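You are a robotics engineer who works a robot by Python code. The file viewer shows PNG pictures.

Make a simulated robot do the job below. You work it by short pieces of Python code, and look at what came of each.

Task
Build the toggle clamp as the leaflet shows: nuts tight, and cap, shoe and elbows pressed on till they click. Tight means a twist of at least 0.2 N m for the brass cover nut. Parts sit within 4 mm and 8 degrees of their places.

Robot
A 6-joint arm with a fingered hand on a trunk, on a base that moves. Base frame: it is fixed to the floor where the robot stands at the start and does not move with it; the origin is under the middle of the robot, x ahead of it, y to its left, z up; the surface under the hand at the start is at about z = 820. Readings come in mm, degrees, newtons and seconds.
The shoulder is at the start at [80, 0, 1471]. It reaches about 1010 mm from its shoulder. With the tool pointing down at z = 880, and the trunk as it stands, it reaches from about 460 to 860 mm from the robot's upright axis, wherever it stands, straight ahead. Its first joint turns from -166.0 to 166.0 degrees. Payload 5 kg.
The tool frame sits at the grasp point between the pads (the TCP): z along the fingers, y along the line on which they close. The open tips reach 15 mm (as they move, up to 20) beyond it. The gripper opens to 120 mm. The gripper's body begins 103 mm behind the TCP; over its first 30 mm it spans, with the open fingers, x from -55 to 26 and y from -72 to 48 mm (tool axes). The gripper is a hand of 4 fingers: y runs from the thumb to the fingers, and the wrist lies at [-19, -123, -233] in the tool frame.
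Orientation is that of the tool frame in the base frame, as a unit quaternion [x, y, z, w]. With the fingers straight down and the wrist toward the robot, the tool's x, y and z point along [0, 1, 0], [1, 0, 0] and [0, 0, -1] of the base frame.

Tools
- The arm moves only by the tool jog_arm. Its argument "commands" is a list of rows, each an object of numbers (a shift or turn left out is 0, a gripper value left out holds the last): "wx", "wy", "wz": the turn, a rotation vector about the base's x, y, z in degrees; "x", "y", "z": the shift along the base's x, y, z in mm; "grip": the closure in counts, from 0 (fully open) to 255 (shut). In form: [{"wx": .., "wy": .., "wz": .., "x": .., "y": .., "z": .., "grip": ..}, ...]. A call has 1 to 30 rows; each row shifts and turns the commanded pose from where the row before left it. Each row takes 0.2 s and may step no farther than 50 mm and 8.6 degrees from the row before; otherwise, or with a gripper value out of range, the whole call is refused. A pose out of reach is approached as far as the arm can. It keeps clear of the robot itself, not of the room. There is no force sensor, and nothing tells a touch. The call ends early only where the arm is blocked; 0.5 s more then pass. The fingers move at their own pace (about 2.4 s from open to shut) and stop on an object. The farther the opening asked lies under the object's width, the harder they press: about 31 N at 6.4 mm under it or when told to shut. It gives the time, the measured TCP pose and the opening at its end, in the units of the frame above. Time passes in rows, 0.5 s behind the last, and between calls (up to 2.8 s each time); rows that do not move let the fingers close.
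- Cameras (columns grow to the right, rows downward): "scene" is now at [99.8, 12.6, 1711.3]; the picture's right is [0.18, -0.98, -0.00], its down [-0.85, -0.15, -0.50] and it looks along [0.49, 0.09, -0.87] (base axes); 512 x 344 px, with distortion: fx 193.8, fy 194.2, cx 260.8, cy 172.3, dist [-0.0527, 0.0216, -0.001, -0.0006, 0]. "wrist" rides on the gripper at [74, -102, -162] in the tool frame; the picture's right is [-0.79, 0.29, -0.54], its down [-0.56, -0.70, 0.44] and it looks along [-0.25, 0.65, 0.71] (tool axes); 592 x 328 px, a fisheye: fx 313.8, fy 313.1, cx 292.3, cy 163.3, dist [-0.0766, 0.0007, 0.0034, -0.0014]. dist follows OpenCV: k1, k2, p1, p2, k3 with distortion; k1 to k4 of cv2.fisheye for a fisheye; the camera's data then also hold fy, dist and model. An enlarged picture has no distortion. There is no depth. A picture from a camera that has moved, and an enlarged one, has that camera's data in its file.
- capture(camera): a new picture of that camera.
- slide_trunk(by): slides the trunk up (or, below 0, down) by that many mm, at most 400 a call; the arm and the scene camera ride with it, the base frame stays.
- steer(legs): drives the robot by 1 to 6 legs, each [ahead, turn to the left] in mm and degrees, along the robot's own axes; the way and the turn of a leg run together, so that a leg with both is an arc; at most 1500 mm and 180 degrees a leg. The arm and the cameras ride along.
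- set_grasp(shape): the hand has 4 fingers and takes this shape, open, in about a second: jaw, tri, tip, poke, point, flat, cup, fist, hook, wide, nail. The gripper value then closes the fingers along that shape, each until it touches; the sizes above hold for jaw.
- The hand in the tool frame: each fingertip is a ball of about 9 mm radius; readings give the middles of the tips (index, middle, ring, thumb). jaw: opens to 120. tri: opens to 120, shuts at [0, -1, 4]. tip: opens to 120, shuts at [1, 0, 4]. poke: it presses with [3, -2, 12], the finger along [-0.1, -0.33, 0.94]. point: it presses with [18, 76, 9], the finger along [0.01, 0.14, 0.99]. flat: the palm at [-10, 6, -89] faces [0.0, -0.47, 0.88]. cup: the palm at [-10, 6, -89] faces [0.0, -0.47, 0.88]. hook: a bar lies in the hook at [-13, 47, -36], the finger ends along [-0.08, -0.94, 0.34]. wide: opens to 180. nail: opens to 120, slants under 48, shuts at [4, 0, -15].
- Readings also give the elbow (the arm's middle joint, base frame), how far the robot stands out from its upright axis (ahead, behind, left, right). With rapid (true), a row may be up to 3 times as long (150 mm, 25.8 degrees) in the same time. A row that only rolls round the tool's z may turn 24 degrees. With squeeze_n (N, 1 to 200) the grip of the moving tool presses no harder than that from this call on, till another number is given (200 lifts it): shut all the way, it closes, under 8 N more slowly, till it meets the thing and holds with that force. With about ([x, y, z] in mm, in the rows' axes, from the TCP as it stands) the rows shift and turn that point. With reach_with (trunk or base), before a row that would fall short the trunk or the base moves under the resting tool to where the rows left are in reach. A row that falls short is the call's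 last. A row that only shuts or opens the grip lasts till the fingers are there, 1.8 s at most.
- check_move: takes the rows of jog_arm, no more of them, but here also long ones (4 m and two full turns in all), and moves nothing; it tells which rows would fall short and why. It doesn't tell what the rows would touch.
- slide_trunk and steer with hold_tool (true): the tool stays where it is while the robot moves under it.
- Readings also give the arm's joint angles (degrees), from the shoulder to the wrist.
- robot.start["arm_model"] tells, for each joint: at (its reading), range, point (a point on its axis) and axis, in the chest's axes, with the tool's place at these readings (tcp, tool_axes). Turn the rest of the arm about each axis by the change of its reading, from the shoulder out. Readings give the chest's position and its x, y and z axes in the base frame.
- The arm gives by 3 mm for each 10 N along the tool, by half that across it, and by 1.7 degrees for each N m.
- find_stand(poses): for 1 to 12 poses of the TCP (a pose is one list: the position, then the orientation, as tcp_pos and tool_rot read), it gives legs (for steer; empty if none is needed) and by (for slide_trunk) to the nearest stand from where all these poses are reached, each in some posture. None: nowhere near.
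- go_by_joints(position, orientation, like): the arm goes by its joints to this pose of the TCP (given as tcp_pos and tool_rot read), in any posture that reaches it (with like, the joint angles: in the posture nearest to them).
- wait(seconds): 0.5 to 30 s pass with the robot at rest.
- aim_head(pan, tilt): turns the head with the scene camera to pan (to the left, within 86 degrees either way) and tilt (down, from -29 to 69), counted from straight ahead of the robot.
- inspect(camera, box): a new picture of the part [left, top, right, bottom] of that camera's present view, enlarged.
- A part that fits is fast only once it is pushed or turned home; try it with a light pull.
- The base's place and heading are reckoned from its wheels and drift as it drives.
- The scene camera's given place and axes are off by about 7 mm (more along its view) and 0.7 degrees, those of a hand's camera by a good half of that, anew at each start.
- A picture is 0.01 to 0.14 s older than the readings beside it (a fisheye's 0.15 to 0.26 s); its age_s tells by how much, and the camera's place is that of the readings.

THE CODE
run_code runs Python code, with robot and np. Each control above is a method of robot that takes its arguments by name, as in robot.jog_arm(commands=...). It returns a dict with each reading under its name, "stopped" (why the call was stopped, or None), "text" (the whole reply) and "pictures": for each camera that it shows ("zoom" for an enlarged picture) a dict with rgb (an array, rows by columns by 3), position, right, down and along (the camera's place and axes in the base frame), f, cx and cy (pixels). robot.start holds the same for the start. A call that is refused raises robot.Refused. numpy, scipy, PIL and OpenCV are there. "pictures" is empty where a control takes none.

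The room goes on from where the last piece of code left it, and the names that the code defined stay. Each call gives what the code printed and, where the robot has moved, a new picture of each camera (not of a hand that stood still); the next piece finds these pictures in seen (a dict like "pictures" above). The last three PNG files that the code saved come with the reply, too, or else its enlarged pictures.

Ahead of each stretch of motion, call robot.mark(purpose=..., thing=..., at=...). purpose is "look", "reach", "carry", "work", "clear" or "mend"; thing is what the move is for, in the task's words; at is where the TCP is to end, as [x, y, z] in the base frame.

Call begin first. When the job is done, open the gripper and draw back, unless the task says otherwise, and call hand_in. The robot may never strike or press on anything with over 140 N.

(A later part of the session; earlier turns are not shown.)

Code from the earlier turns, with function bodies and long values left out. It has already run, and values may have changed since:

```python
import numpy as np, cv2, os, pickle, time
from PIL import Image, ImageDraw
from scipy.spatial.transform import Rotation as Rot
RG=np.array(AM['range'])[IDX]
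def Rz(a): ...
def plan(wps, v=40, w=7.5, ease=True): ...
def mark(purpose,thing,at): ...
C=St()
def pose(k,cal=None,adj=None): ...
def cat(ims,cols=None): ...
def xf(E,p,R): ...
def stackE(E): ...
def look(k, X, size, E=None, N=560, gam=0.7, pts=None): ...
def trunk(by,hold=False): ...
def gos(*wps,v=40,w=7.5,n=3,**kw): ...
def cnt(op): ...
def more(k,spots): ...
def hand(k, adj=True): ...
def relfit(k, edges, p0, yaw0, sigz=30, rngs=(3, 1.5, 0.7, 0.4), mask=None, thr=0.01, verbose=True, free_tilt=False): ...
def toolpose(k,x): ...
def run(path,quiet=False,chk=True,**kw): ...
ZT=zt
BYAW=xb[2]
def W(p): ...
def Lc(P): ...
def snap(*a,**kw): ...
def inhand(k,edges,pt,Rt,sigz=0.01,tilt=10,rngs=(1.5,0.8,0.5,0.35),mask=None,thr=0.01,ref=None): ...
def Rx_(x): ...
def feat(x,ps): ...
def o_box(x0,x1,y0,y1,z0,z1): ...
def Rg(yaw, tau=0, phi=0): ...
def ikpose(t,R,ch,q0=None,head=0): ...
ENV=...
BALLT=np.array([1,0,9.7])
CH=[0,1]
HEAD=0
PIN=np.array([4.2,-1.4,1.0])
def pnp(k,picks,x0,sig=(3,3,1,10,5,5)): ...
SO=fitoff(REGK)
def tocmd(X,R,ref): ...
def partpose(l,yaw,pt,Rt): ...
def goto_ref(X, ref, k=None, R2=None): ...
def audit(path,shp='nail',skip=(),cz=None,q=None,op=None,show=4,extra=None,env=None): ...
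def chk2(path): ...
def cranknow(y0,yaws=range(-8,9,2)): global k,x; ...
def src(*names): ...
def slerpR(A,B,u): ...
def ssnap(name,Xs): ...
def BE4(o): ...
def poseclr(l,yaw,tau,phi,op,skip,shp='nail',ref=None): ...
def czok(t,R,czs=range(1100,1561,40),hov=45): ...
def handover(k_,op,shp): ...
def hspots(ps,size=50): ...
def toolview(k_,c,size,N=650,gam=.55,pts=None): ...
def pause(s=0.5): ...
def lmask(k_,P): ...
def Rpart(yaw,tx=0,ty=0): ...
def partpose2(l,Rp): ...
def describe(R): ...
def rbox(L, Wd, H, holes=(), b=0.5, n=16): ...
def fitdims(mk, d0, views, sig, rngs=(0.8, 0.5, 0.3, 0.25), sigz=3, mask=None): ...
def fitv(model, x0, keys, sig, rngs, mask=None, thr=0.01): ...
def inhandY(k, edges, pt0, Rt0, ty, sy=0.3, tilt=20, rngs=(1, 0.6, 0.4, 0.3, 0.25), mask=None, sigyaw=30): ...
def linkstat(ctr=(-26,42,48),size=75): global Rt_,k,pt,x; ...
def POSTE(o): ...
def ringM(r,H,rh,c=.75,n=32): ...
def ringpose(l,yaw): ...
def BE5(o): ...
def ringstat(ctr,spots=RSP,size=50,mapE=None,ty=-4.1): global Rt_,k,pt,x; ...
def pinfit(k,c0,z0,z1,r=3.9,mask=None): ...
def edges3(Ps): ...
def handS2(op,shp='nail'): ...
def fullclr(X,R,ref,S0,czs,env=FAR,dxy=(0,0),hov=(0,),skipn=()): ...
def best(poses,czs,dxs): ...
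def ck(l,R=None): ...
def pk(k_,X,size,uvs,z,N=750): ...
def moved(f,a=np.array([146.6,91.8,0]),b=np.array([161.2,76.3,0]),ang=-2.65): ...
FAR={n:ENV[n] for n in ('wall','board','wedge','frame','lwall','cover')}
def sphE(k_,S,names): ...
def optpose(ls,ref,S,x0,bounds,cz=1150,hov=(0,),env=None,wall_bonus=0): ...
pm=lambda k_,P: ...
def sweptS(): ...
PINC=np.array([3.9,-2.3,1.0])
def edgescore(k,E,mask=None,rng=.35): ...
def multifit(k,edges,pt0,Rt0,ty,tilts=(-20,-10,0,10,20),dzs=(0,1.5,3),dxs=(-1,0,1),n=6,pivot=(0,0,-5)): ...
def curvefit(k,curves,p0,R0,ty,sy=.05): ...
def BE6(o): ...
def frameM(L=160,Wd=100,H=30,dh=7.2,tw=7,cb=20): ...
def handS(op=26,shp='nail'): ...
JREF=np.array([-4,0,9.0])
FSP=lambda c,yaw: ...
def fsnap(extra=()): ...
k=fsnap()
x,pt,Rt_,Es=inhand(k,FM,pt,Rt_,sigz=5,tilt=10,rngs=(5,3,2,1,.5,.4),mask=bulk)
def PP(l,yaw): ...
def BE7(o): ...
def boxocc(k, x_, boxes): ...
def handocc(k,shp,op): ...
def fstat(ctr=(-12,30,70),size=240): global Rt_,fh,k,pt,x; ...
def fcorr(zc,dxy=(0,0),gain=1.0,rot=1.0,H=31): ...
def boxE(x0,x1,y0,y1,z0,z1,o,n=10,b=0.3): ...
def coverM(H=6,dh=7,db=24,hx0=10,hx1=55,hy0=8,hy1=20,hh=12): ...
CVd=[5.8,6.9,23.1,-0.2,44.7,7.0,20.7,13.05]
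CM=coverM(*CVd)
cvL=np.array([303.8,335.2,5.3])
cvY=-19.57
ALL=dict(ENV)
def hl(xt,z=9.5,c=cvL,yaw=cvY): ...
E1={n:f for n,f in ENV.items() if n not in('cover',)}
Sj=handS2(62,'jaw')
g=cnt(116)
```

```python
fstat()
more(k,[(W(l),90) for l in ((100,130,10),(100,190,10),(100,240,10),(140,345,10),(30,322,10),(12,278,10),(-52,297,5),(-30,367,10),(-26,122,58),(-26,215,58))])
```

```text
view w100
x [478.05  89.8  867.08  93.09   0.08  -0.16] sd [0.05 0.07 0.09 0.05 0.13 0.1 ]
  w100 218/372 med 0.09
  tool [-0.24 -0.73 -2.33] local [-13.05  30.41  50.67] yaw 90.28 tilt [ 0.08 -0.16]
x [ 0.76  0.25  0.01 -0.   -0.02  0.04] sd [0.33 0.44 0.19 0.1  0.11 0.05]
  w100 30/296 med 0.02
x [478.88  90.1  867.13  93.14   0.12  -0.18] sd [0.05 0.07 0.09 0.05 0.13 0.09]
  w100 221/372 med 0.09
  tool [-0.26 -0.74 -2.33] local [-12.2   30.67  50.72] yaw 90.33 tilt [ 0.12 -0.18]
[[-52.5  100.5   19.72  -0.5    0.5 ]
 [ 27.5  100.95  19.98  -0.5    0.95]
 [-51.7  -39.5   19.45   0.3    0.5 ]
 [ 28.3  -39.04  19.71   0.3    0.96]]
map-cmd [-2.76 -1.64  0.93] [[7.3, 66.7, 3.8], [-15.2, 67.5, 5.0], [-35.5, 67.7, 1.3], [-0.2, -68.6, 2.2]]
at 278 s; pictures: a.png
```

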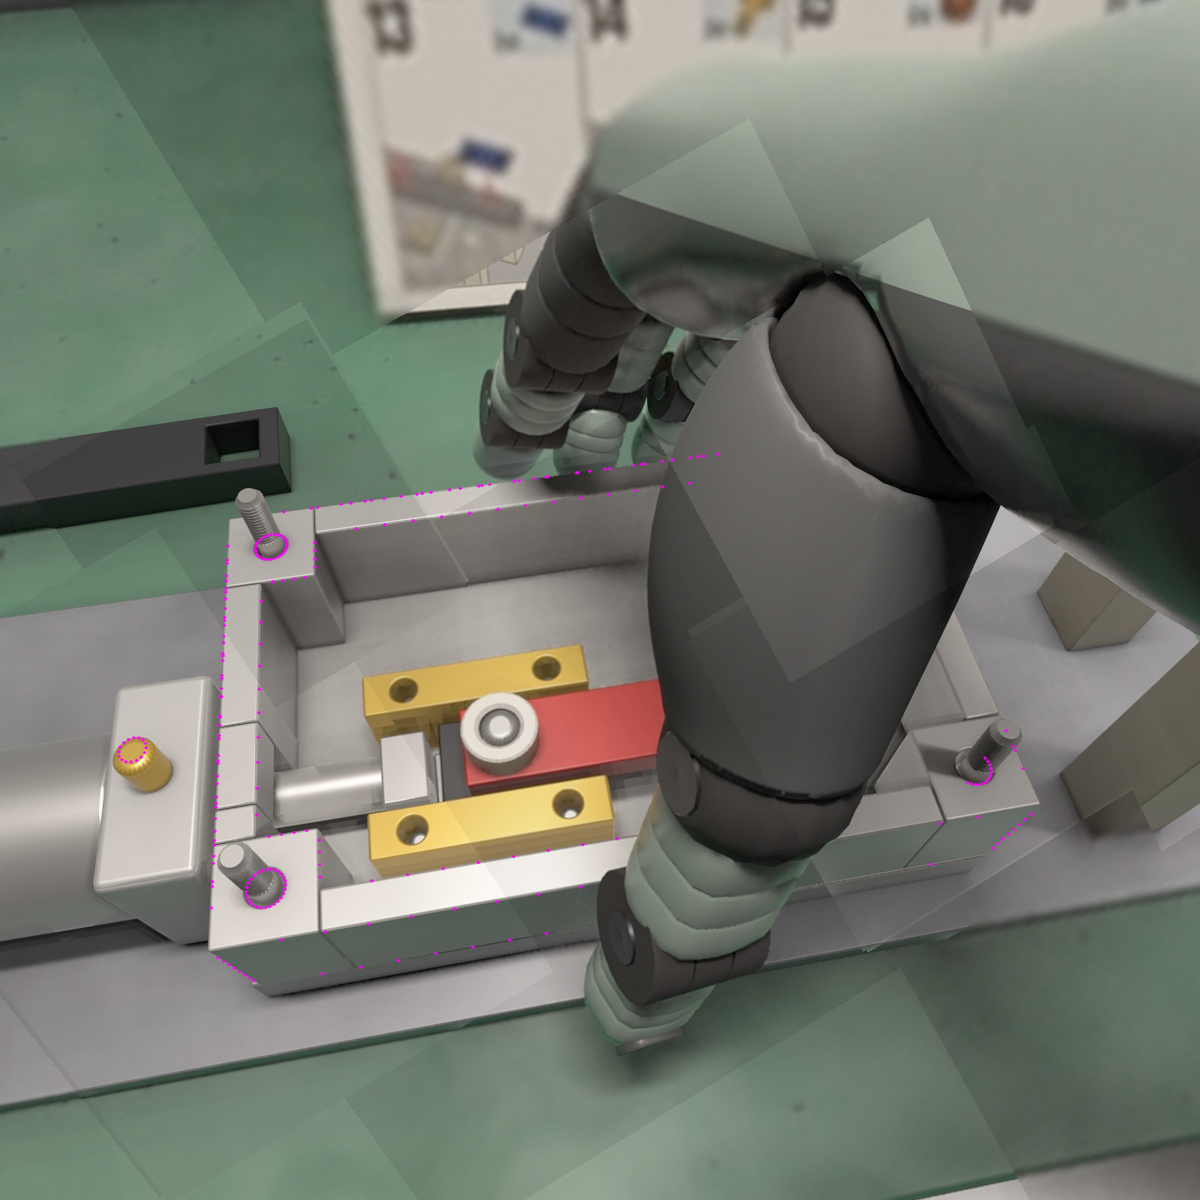

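```python
FRX=x.copy()
CREF=np.array([-3,0,9.8])
Rc_=Rg(cvY+BYAW,0,0); Xg=W(hl(22.3,9.2)); pg=tocmd(Xg,Rc_,CREF); g=cnt(63)
DZ=200
p1=C.p+[0,0,45]; p2=C.p+[15,20,85]; p3=pg+[0,0,24+DZ]
pa=plan([(p1,C.R,C.g),(p2,slerpR(C.R,Rc_,.08),C.g),(p3,Rc_,g)],v=45)
q=audit(pa,'jaw',skip=('table',),show=6); print(np.round(q))
pa2=[(p3-[0,0,DZ]-[0,0,d],Rc_,g) for d in (0,12,24)]
print(audit(pa2,'jaw',skip=('table',),cz=1340-DZ,q=q,show=6))
```

```text
margins [128.2  48.5   9.6 134.7  12.  118.8] err 0.02 max step [ 5.9  8.6 16.6  6.1  7.   5.1]
rows 15 [(8.0, 'thumb', 'frame', 0), (19.4, 'index', 'wall', 14), (25.3, 'thumb', 'rail1', 0), (27.4, 'ring', 'plate', 0), (33.5, 'cam', 'lwall', 14), (34.3, 'ring', 'sFR', 0)]
[-36.  75.  25. -29. -77.  53.]
margins [128.2  48.5  20.  134.3  37.7 117.1] err 0.01 max step [0.  0.4 1.6 0.2 1.5 0.9]
rows 3 [(-1.8, 'mid', 'cover', 2), (19.4, 'index', 'wall', 0), (33.5, 'cam', 'lwall', 0), (71.4, 'index', 'elbowF', 1), (96.2, 'thumb', 'T', 2), (135.2, 'elbow', 'sNL', 2)]
[-35.8   74.87  21.95 -29.72 -74.42  54.93]
at 278 s; pictures: none, as the robot has not moved
```

```python
run(pa[:3],quiet=True)
mark('reach','cover',Xg-Rc_@CREF)
run(pa[3:])
trunk(-DZ)
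k=snap([(W(cvL),200),(W(hl(22,6)),90)]+[(W(cvL+Rz(cvY)@[a,b,0]),70) for a in(-70,70) for b in (-40,40)])
ho=handocc(k,'jaw',63)
x,xt,E=relfit(k,CM,W(cvL),cvY+BYAW,sigz=3,mask=ho,rngs=(3,1.5,.8,.5,.4)); print(Lc(x[:3]),x[3]-BYAW,xt,C.r['fingertips'],hand(k)[0]-C.p)
P,T=stackE(E); m=ho(k,P); Image.fromarray(look(k,W(cvL),220,[(P[m],T[m])],N=1100)).save('a.png')
```

```text
t 283.0 tcp [804.6, 419.4, 1065.0] yaw -16.4 dev [-3.  -0.1  0.9] [0.41 0.02 0.34] open 62.4 elb [403.5, 234.9, 1257.5] q [-36  73  30 -29 -80  52] stop None
t 286.4 tcp [804.6, 417.9, 864.3] yaw -16.4 dev [-3.  -1.6  0.2] [ 0.3  -0.21  0.34] open 62.4 elb [405.3, 236.8, 1060.4] q [-36  73  30 -29 -80  52] stop None
chest [-0.4, 0.8, 1142.2] -198.0
view w101
x [778.82 409.21 820.87 -16.79  -0.    -0.  ] sd [0.03 0.05 0.08 0.03 0.   0.  ]
  w101 284/416 med 0.10
[303.03 334.67   4.46] -19.599551579577753 [-15.64 -22.15  43.68] [[8.0, 40.3, 4.5], [-13.7, 40.8, 5.4], [-36.2, 41.3, 1.3], [-0.2, -41.2, 4.0]] [-3.16 -1.76  0.52]
at 286 s; pictures: scene, wrist, a.png
```

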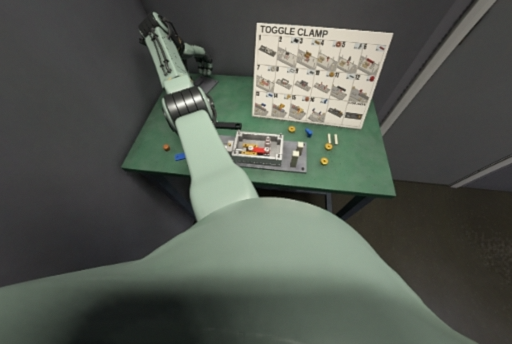

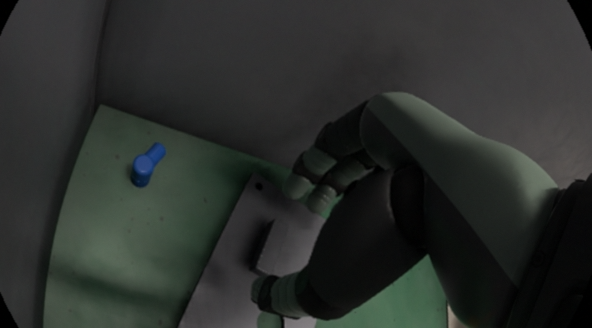

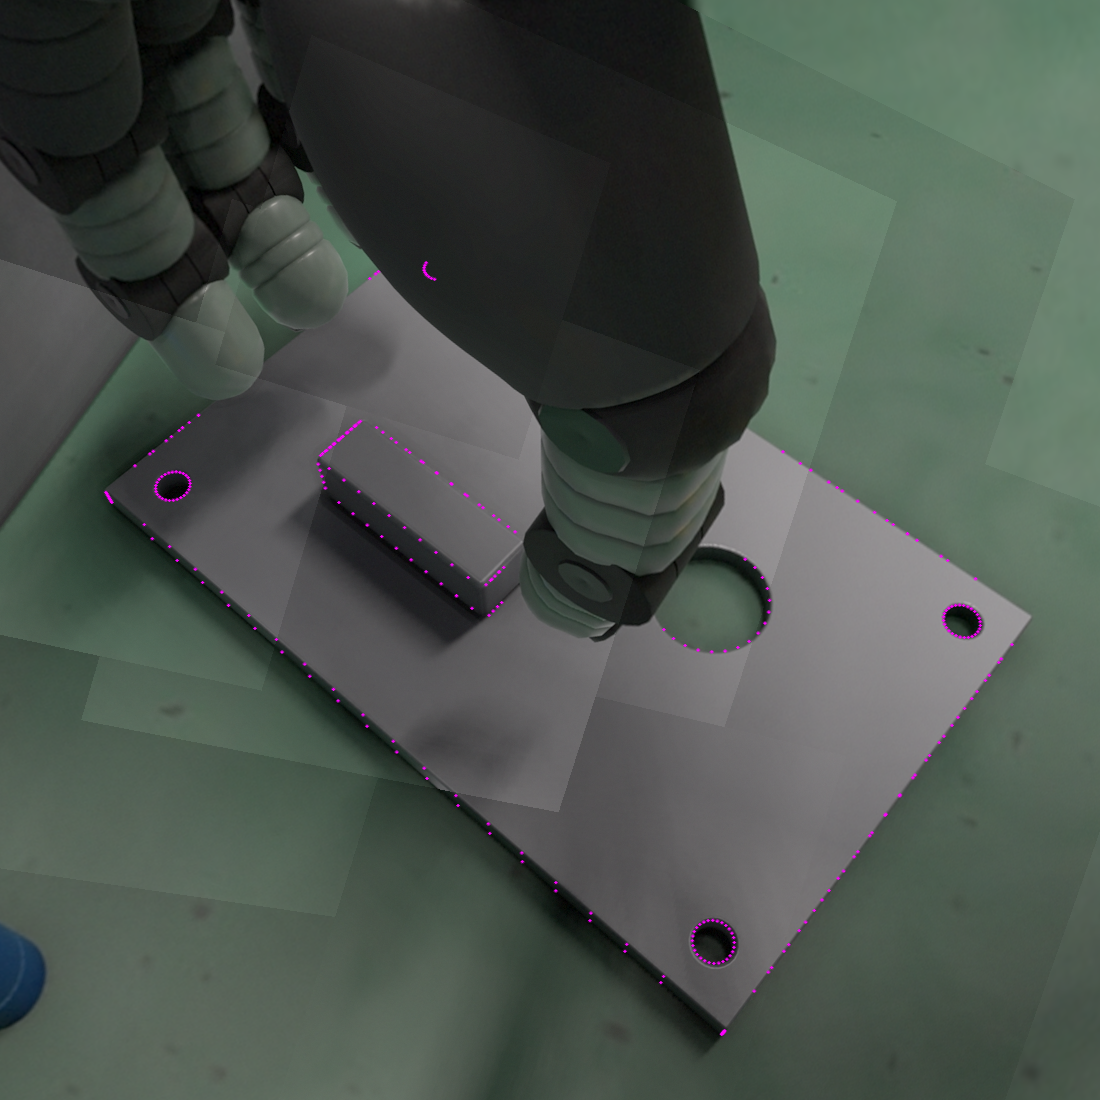

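```python
more(k,[(np.array([831,520,ZT+12]),70)])
t,R=hand(k); o=pose(k)[0]
def sphE(c,r,o,n=40):
    a=c-o; D=np.linalg.norm(a); a/=D; u=np.cross(a,[0,0,1.]); u/=np.linalg.norm(u); v=np.cross(a,u); an=np.linspace(0,2*np.pi,n,endpoint=False)
    return (c+r*(np.outer(np.cos(an),u)+np.outer(np.sin(an),v)),-np.outer(np.sin(an),u)+np.outer(np.cos(an),v))
ft=np.array(C.r['fingertips'])
E=[sphE(t+R@(f_+[0,0,5.2]),9,o) for f_ in ft[[0,1,3]]]
im1=look(k,t+R@[-3,0,12],130,E,N=900,gam=.5)
im2=look(k,[831,520,ZT+12],70,N=900,gam=.5)
cat([im1,im2]).save('a.png')
print('handle centre in tool',R.T@(x[:3]+Rx_(x)@[22.25,13.85,0]-t), describe(R))
print(BALLT,PIN,PINC,SO)
```

```text
handle centre in tool [-1.94  0.19 43.76] yaw -19.2 tau 0.3 phi 0.0
[1.  0.  9.7] [ 4.2 -1.4  1. ] [ 3.9 -2.3  1. ] [-2.04  0.18 -5.57 -0.1   0.3  -6.15]
at 286 s; pictures: a.png
```

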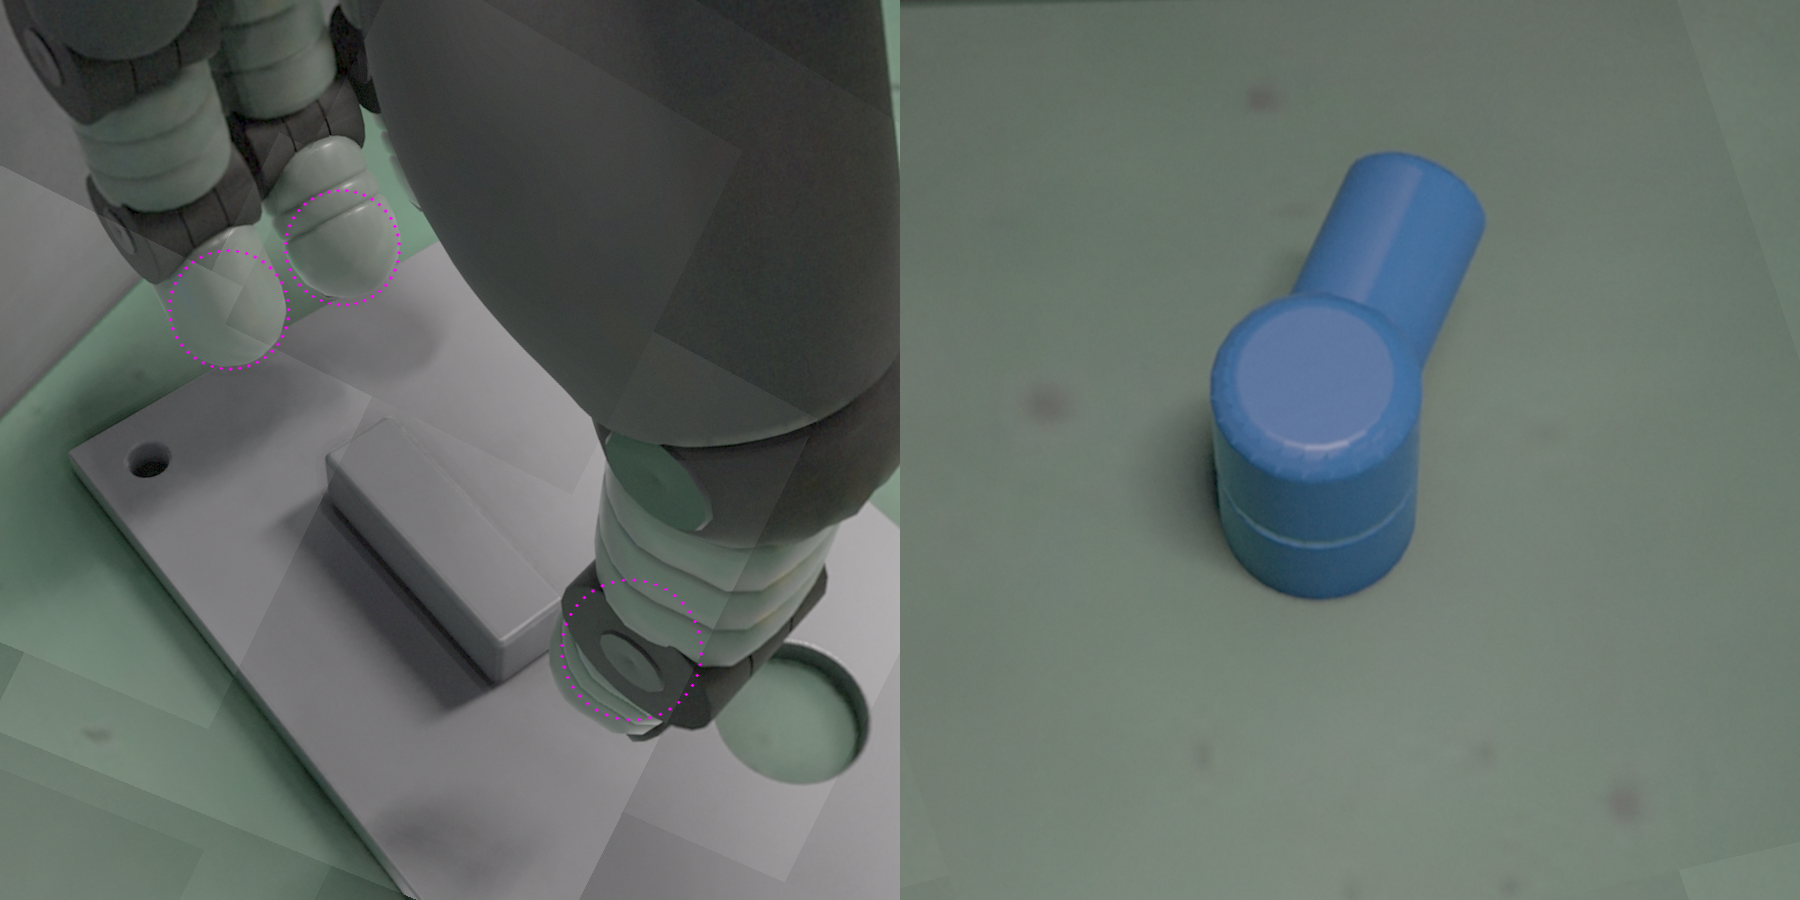

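```python
Xh=x[:3]+Rx_(x)@[22.25,13.85,0]
p,R2=goto_ref(Xh,np.array([-2.85,0,19.5]),k,Rz(-0.3)@C.R)
gos((p,R2),v=9,n=2)
run([(C.p,C.R,255)]*5,squeeze_n=24)
print(C.r['fingertips'])
k=snap([(W(cvL),200),(W(hl(22,6)),90)]+[(W(cvL+Rz(cvY)@[a,b,0]),70) for a in(-70,70) for b in (-40,40)])
ho=handocc(k,'jaw',45)
x,xt,E=relfit(k,CM,W(cvL),cvY+BYAW,sigz=3,mask=ho,rngs=(3,1.5,.8,.5,.4),free_tilt=True); print(Lc(x[:3]),x[3]-BYAW,xt,hand(k)[0]-C.p)
pt,Rt_=toolpose(k,x); print('handle',pt+Rt_@[22.25,13.85,0])
Image.fromarray(toolview(k,(-3,0,12),120,N=1000,gam=.45)).save('a.png')
```

```text
t 287.6 tcp [805.8, 419.1, 840.6] yaw -16.8 dev [-2.3 -1.3  0.7] [0.41 0.02 0.22] open 62.4 elb [402.8, 233.7, 1056.9] q [-36  73  27 -29 -76  54] stop None
t 289.1 tcp [805.5, 419.6, 840.6] yaw -16.8 dev [-2.6 -0.8  0.7] [0.41 0.02 0.22] open 37.8 elb [402.8, 233.7, 1056.9] q [-36  73  27 -29 -76  54] stop None
[[8.0, 26.3, 5.1], [-15.1, 29.1, 4.7], [-35.5, 22.4, 1.0], [-0.7, -28.7, 3.0]]
view w102
x [779.28 410.3  821.04 -16.82   0.76   0.2 ] sd [0.03 0.06 0.1  0.05 0.2  0.12]
  w102 274/416 med 0.10
[303.55 335.73   4.63] -19.628534804129355 [-16.87 -22.08  19.63] [-2.79 -0.5   0.91]
handle [-3.01  0.17 19.71]
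at 289 s; pictures: scene, wrist, a.png
```

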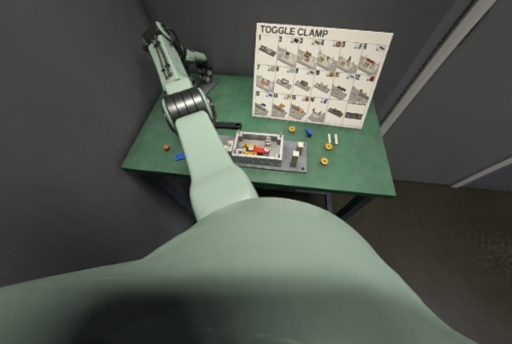

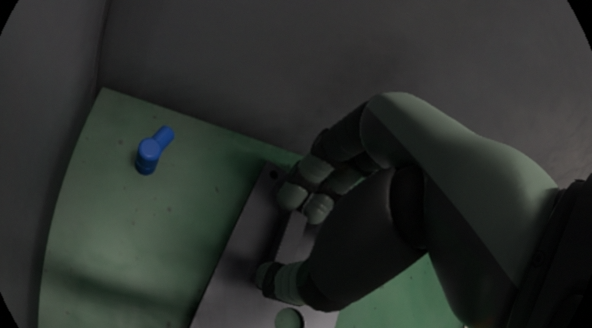

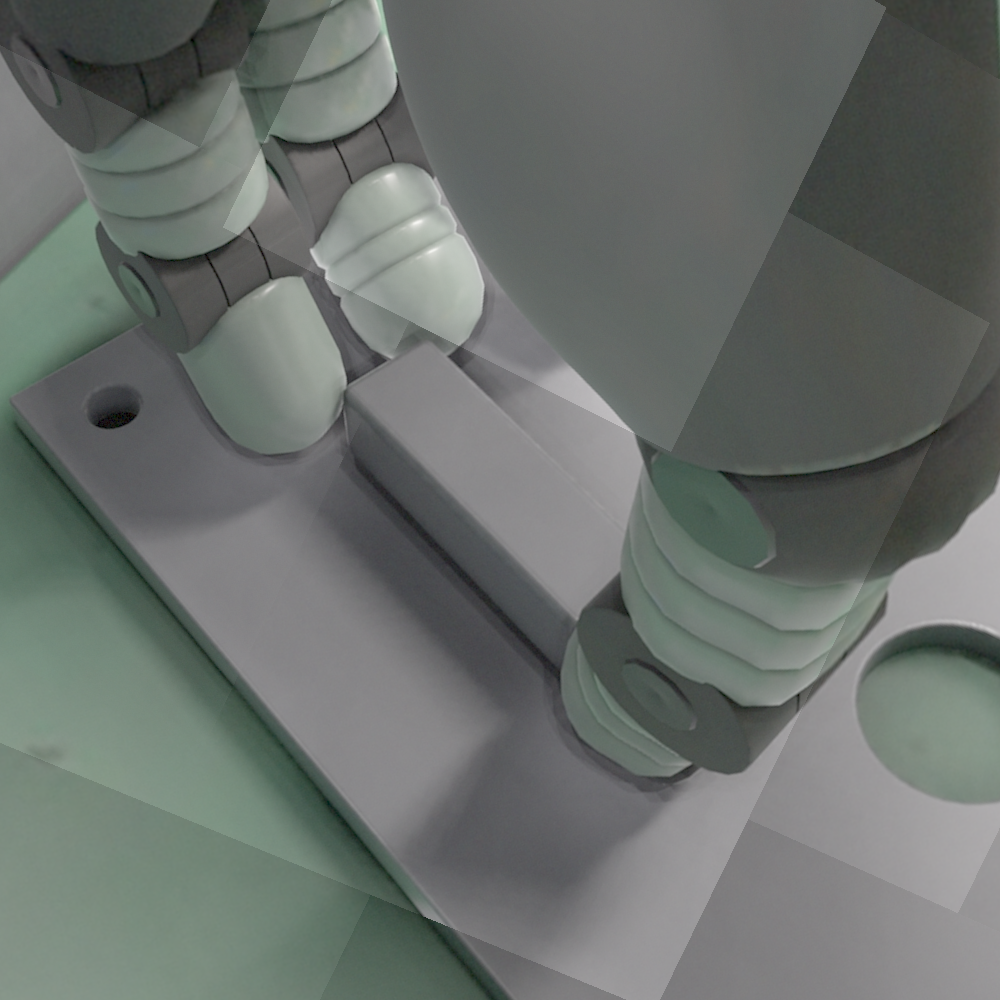

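```python
t,R=hand(k); o=pose(k)[0]; ft=np.array(C.r['fingertips'])
E=[sphE(t+R@(f_+[0,0,5.2]),9,o) for f_ in ft[[0,1,3]]]+xf(boxE(*CVd[3:7],0,13,Rx_(x).T@(o-x[:3])),x[:3],Rx_(x))
k2=snap([(t+R@[0,25,10],50),(t+R@[0,-25,10],50),(t+R@[0,0,10],100)],wide=False)
cat([look(k,t+R@[-3,20,12],70,E,N=900,gam=.45),look(k2,t+R@[-3,20,12],70,E,N=900,gam=.45)]).save('a.png')
```

```text
view w103
at 289 s; pictures: a.png
```

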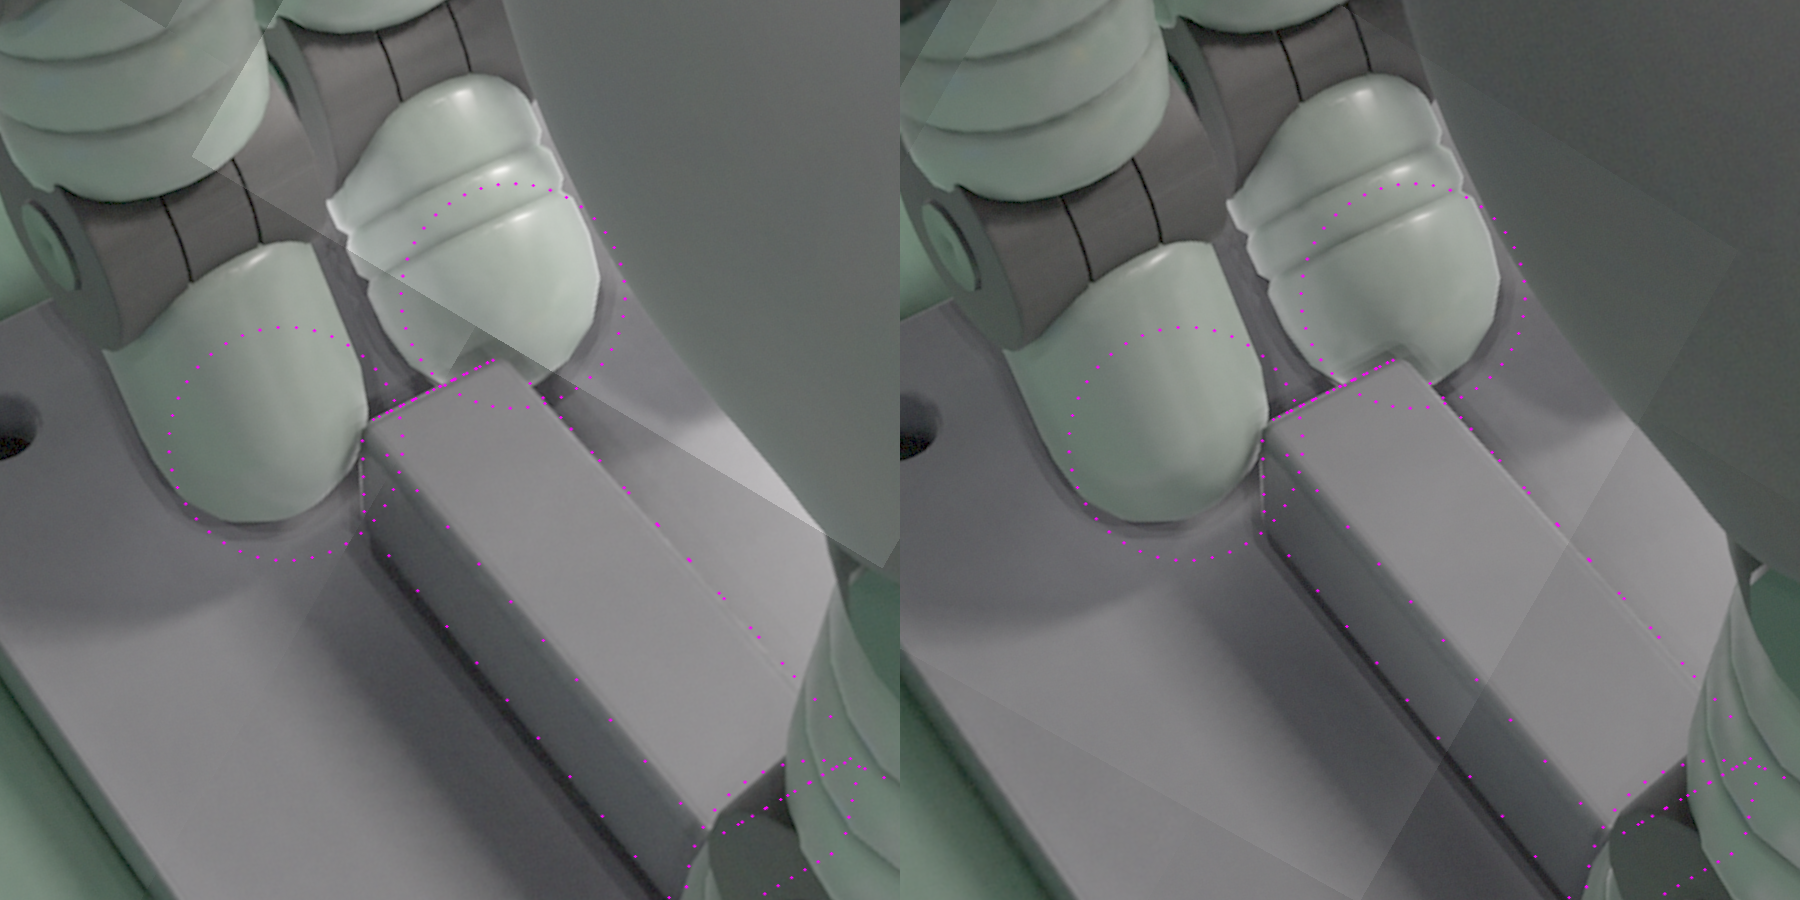

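```python
mark('carry','cover',W((-26,52,80)))
gos((C.p+[0,0,10],C.R),v=4,n=3)
print(C.r['fingertips'])
def csnap(extra=()): return snap(hspots([[a,b,0] for a in(-70,70) for b in (-40,40)],70)+hspots([[0,0,0]],200)+hspots([[22,14,6]],90)+list(extra))
k=csnap(); ho=handocc(k,'jaw',45)
x,pt,Rt_,Es=inhand(k,CM,pt,Rt_,sigz=5,tilt=10,rngs=(4,2,1,.5,.4),mask=ho); print(hand(k)[0]-C.p)
P,T=stackE(Es); m=ho(k,P); Image.fromarray(look(k,x[:3],220,[(P[m],T[m])],N=1100,gam=.5)).save('a.png')
```

```text
t 290.7 tcp [806.0, 419.2, 849.2] yaw -16.8 dev [-2.1 -1.2 -0.7] [0.41 0.02 0.22] open 33.0 elb [405.9, 231.7, 1058.8] q [-36  73  28 -29 -78  53] stop None
[[7.4, 16.8, 2.6], [-16.2, 33.0, 6.1], [-35.6, 21.4, 0.6], [0.6, -22.5, 2.9]]
view w104
x [782.87 410.67 832.92 -22.    -1.52   5.  ] sd [0.06 0.08 0.16 0.05 0.28 0.11]
  w104 182/416 med 0.15
  tool [-14.67 -18.94  16.01] local [307.16 335.93  16.51] yaw -24.81 tilt [-1.52  5.  ]
[-2.81 -1.33 -0.87]
at 291 s; pictures: scene, wrist, a.png
```

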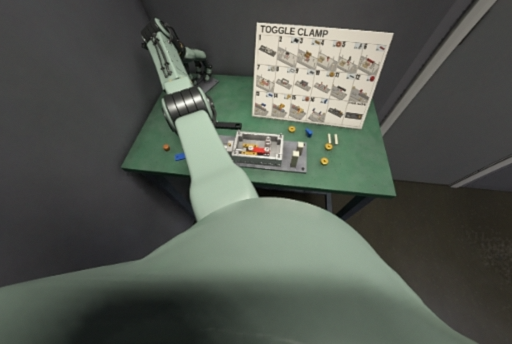

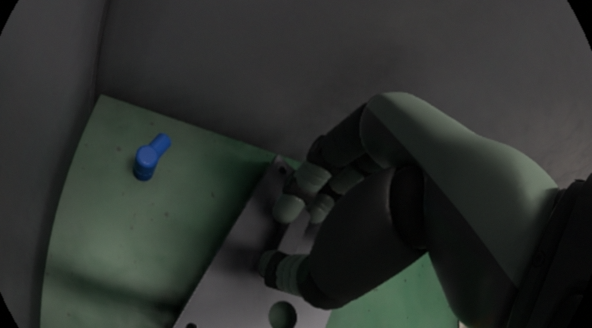

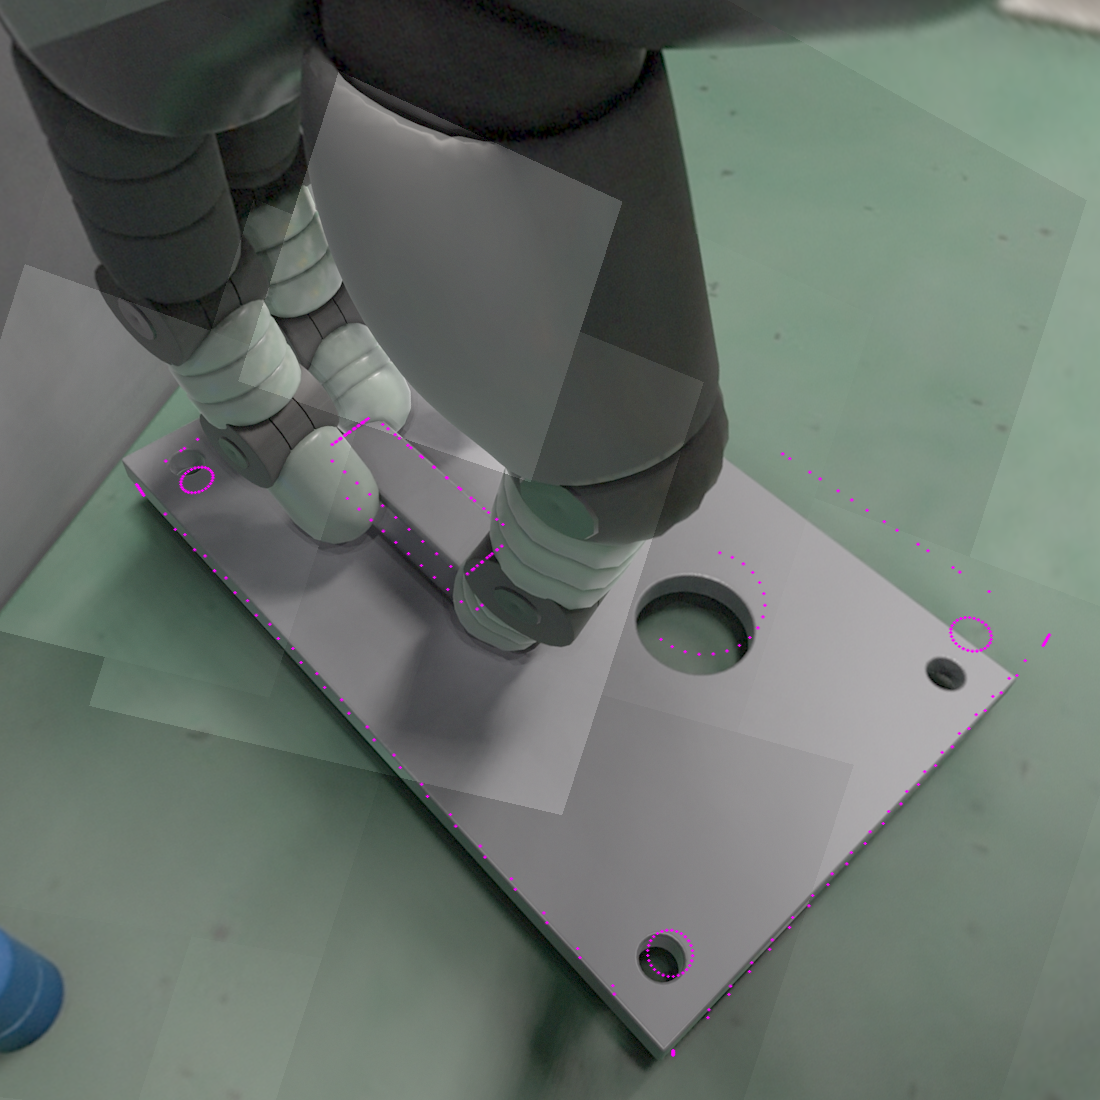

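```python
look(k,x[:3],220,N=1100)
x1=pnp(k,[((70,40,0),(187,463)),((-70,40,0),(662,957)),((-70,-40,0),(946,673)),((-30,-12,0),(696,625)),((80,50,0),(123,462)),((-80,50,0),(664,1048)),((-80,-50,0),(1017,678))],x,sig=(10,10,10,20,20,20))
pt,Rt_=toolpose(k,x1)
x,pt,Rt_,Es=inhand(k,CM,pt,Rt_,sigz=5,tilt=10,rngs=(1.5,1,.5,.4),mask=ho)
print(feat(x,[[a,b,-5.8] for a in(-80,80) for b in (-50,50)]))
print('handle corners in tool',[pt+Rt_@[a,b,9] for a in (0,44.7) for b in (7,20.7)])
P,T=stackE(Es); m=ho(k,P); Image.fromarray(look(k,x[:3],220,[(P[m],T[m])],N=1100,gam=.5)).save('a.png')
```

```text
pnp [783.39 410.89 827.76 -22.53   5.64  -0.65] res [-0.15  0.4   0.35 -0.17 -0.24 -0.2   0.27 -0.4   0.23 -0.08 -0.42  0.31  0.05  0.15]
x [783.46 410.92 828.12 -22.23   4.38  -1.4 ] sd [0.04 0.06 0.11 0.04 0.18 0.09]
  w104 270/416 med 0.12
  tool [-14.29 -18.45  20.81] local [307.75 336.15  11.71] yaw -25.04 tilt [ 4.38 -1.4 ]
[[214.32 325.28   2.44]
 [256.53 415.58  10.44]
 [359.3  257.6    1.42]
 [401.51 347.9    9.42]]
handle corners in tool [array([ -8.  , -17.82,  11.32]), array([  5.6 , -16.54,  10.31]), array([-12.18,  26.68,  11.49]), array([ 1.42, 27.96, 10.49])]
at 291 s; pictures: a.png
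```

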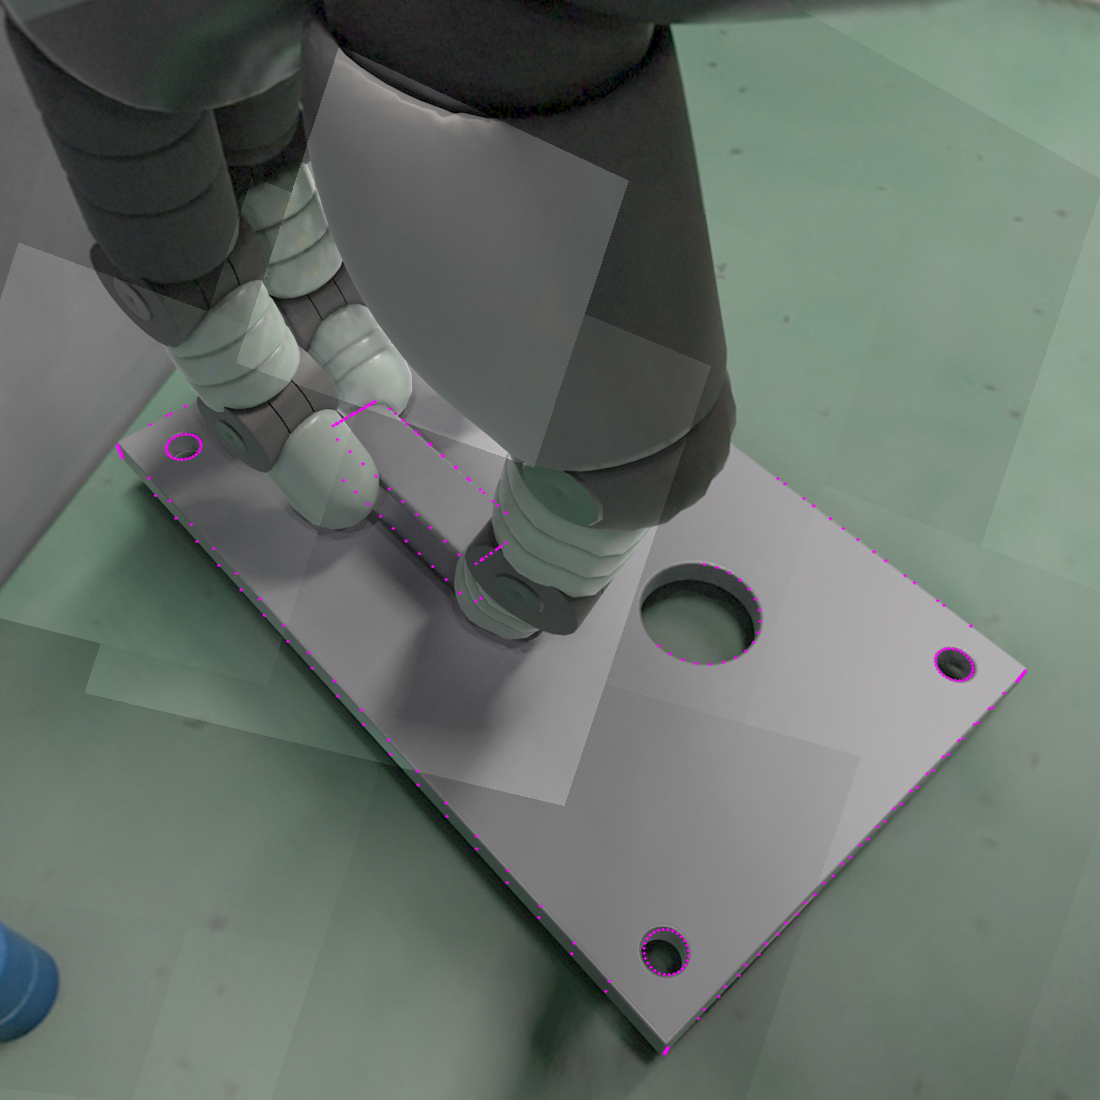

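```python
pt0,Rt0=pt.copy(),Rt_.copy()
gos((C.p+[-3,-2,8],C.R),v=4,n=6)
print(C.r['fingertips'])
k=csnap(); ho=handocc(k,'jaw',45)
x,pt,Rt_,Es=inhand(k,CM,pt,Rt_,sigz=5,tilt=10,rngs=(3,2,1,.5,.4),mask=ho); print(hand(k)[0]-C.p)
print('change',pt-pt0,np.degrees(Rot.from_matrix(Rt_@Rt0.T).as_rotvec()))
print(feat(x,[[a,b,-5.8] for a in(-80,80) for b in (-50,50)]))
P,T=stackE(Es); m=ho(k,P); Image.fromarray(look(k,x[:3],220,[(P[m],T[m])],N=1100,gam=.5)).save('a.png')
```

```text
t 293.6 tcp [802.1, 416.9, 858.3] yaw -16.8 dev [-3.  -1.5  0.4] [0.41 0.02 0.22] open 31.7 elb [403.2, 232.2, 1049.9] q [-36  72  32 -29 -80  52] stop None
[[8.0, 16.0, 2.3], [-14.6, 33.6, 4.6], [-35.6, 21.4, 0.6], [-1.2, -24.3, 2.9]]
view w105
x [780.78 407.15 836.19 -20.16   5.31  -1.4 ] sd [0.04 0.06 0.12 0.04 0.23 0.09]
  w105 240/416 med 0.11
  tool [-16.09 -17.8   21.96] local [304.9  332.52  19.78] yaw -22.97 tilt [ 5.31 -1.4 ]
[-2.6  -1.19  0.38]
change [-1.8   0.65  1.16] [ 0.13  0.87 -2.05]
[[211.95 318.42   9.95]
 [250.84 410.05  19.48]
 [359.29 256.04   8.52]
 [398.18 347.67  18.05]]
at 294 s; pictures: scene, wrist, a.png
```

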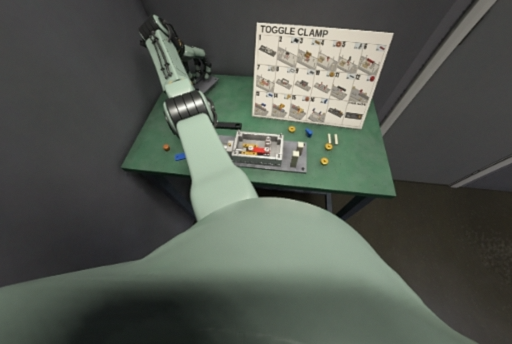

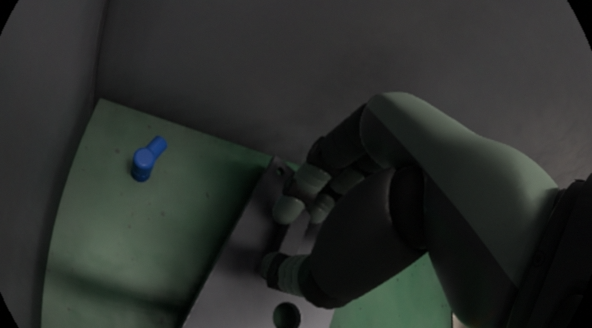

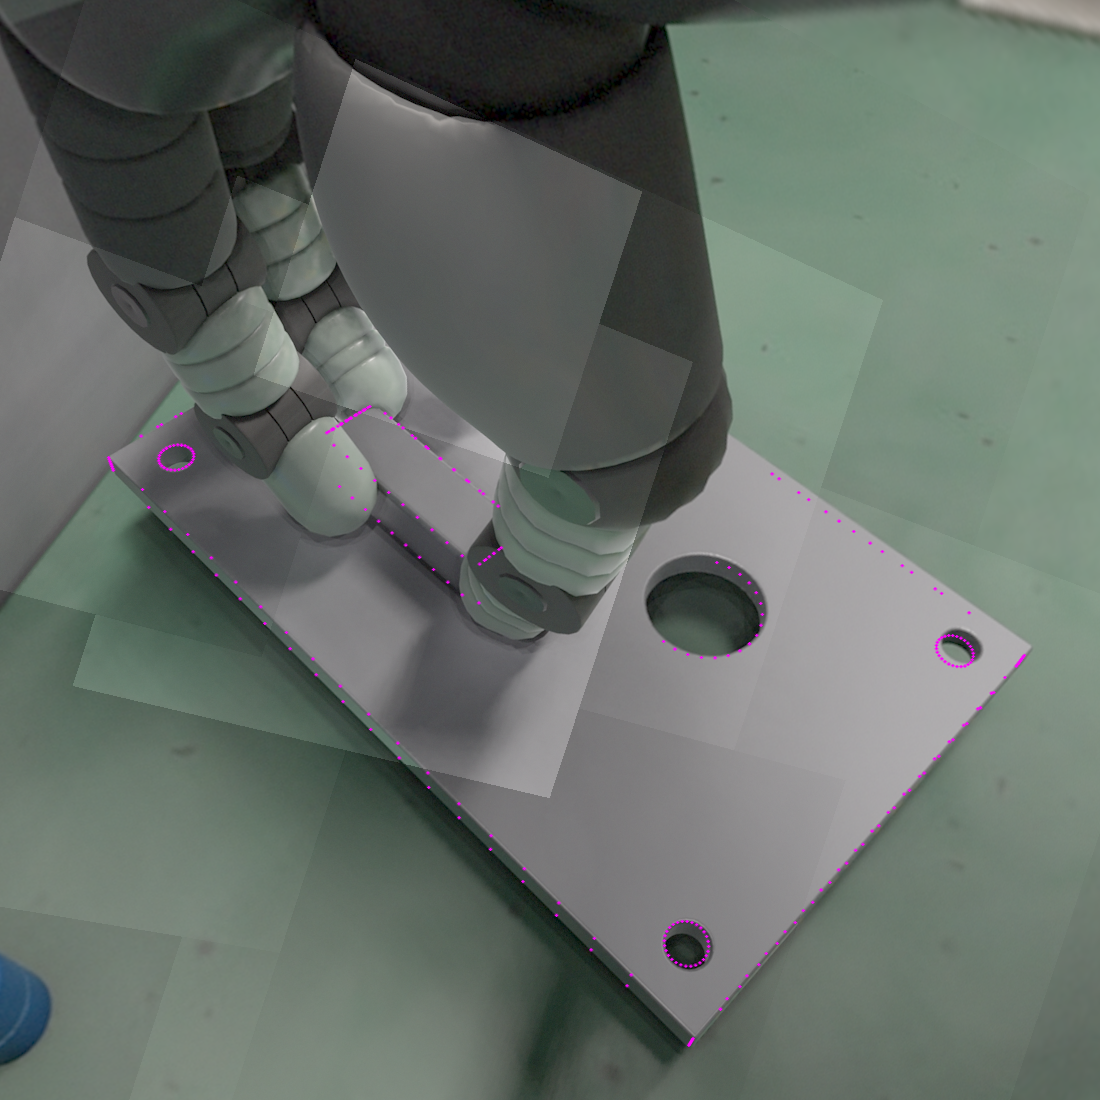

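```python
look(k,x[:3],220,N=1100)
x1=pnp(k,[((70,40,0),(177,458)),((-70,40,0),(687,945)),((-70,-40,0),(961,646)),((-30,-12,0),(706,605)),((80,50,0),(109,459)),((-80,50,0),(692,1037)),((-80,-50,0),(1031,648))],x,sig=(10,10,10,20,20,20))
pt,Rt_=toolpose(k,x1)
x,pt,Rt_,Es=inhand(k,CM,pt,Rt_,sigz=5,tilt=10,rngs=(1,.6,.5,.4),mask=ho)
print('change',pt-pt0,np.degrees(Rot.from_matrix(Rt_@Rt0.T).as_rotvec()))
pt0,Rt0=pt.copy(),Rt_.copy()
pause(2); print(C.r['fingertips'])
k=csnap(); ho=handocc(k,'jaw',45)
x,pt,Rt_,Es=inhand(k,CM,pt,Rt_,sigz=5,tilt=10,rngs=(2,1,.6,.5,.4),mask=ho)
print('change',pt-pt0,np.degrees(Rot.from_matrix(Rt_@Rt0.T).as_rotvec()))
print('handle corners in tool',[pt+Rt_@[a,b,9] for a in (0,44.7) for b in (7,20.7)])
P,T=stackE(Es); m=ho(k,P); Image.fromarray(look(k,x[:3],220,[(P[m],T[m])],N=1100,gam=.5)).save('a.png')
Image.fromarray(toolview(k,(-3,5,12),90,N=900,gam=.45)).save('b.png')
```

```text
pnp [780.51 407.05 836.61 -20.31   4.14  -0.6 ] res [-0.09  0.27  0.23 -0.28 -0.21 -0.44  0.03 -0.4   0.31  0.05 -0.31  0.45  0.14  0.34]
x [780.57 407.13 837.14 -20.01   3.55  -0.95] sd [0.03 0.06 0.1  0.04 0.19 0.09]
  w105 267/416 med 0.11
  tool [-16.17 -18.    21.01] local [304.68 332.5   20.73] yaw -22.82 tilt [ 3.55 -0.95]
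change [-1.88  0.45  0.2 ] [ 0.08 -0.95 -2.19]
t 295.6 tcp [802.1, 416.9, 858.4] yaw -16.8 dev [-3.  -1.5  0.5] [0.41 0.02 0.22] open 32.4 elb [403.2, 232.2, 1049.9] q [-36  72  32 -29 -80  52] stop None
[[7.6, 16.9, 2.4], [-14.2, 33.1, 5.1], [-35.6, 21.4, 0.6], [-1.2, -24.3, 2.9]]
view w106
x [780.5  406.91 836.96 -19.34   3.71  -1.64] sd [0.03 0.06 0.1  0.04 0.19 0.09]
  w106 260/416 med 0.10
  tool [-16.39 -18.02  21.23] local [304.6  332.29  20.55] yaw -22.16 tilt [ 3.71 -1.64]
change [-0.22 -0.02  0.22] [-0.67  0.36 -0.66]
handle corners in tool [array([ -9.98, -17.81,  11.81]), array([  3.68, -17.21,  10.93]), array([-11.94,  26.85,  11.48]), array([ 1.72, 27.44, 10.61])]
at 296 s; pictures: scene, wrist, a.png, b.png
```

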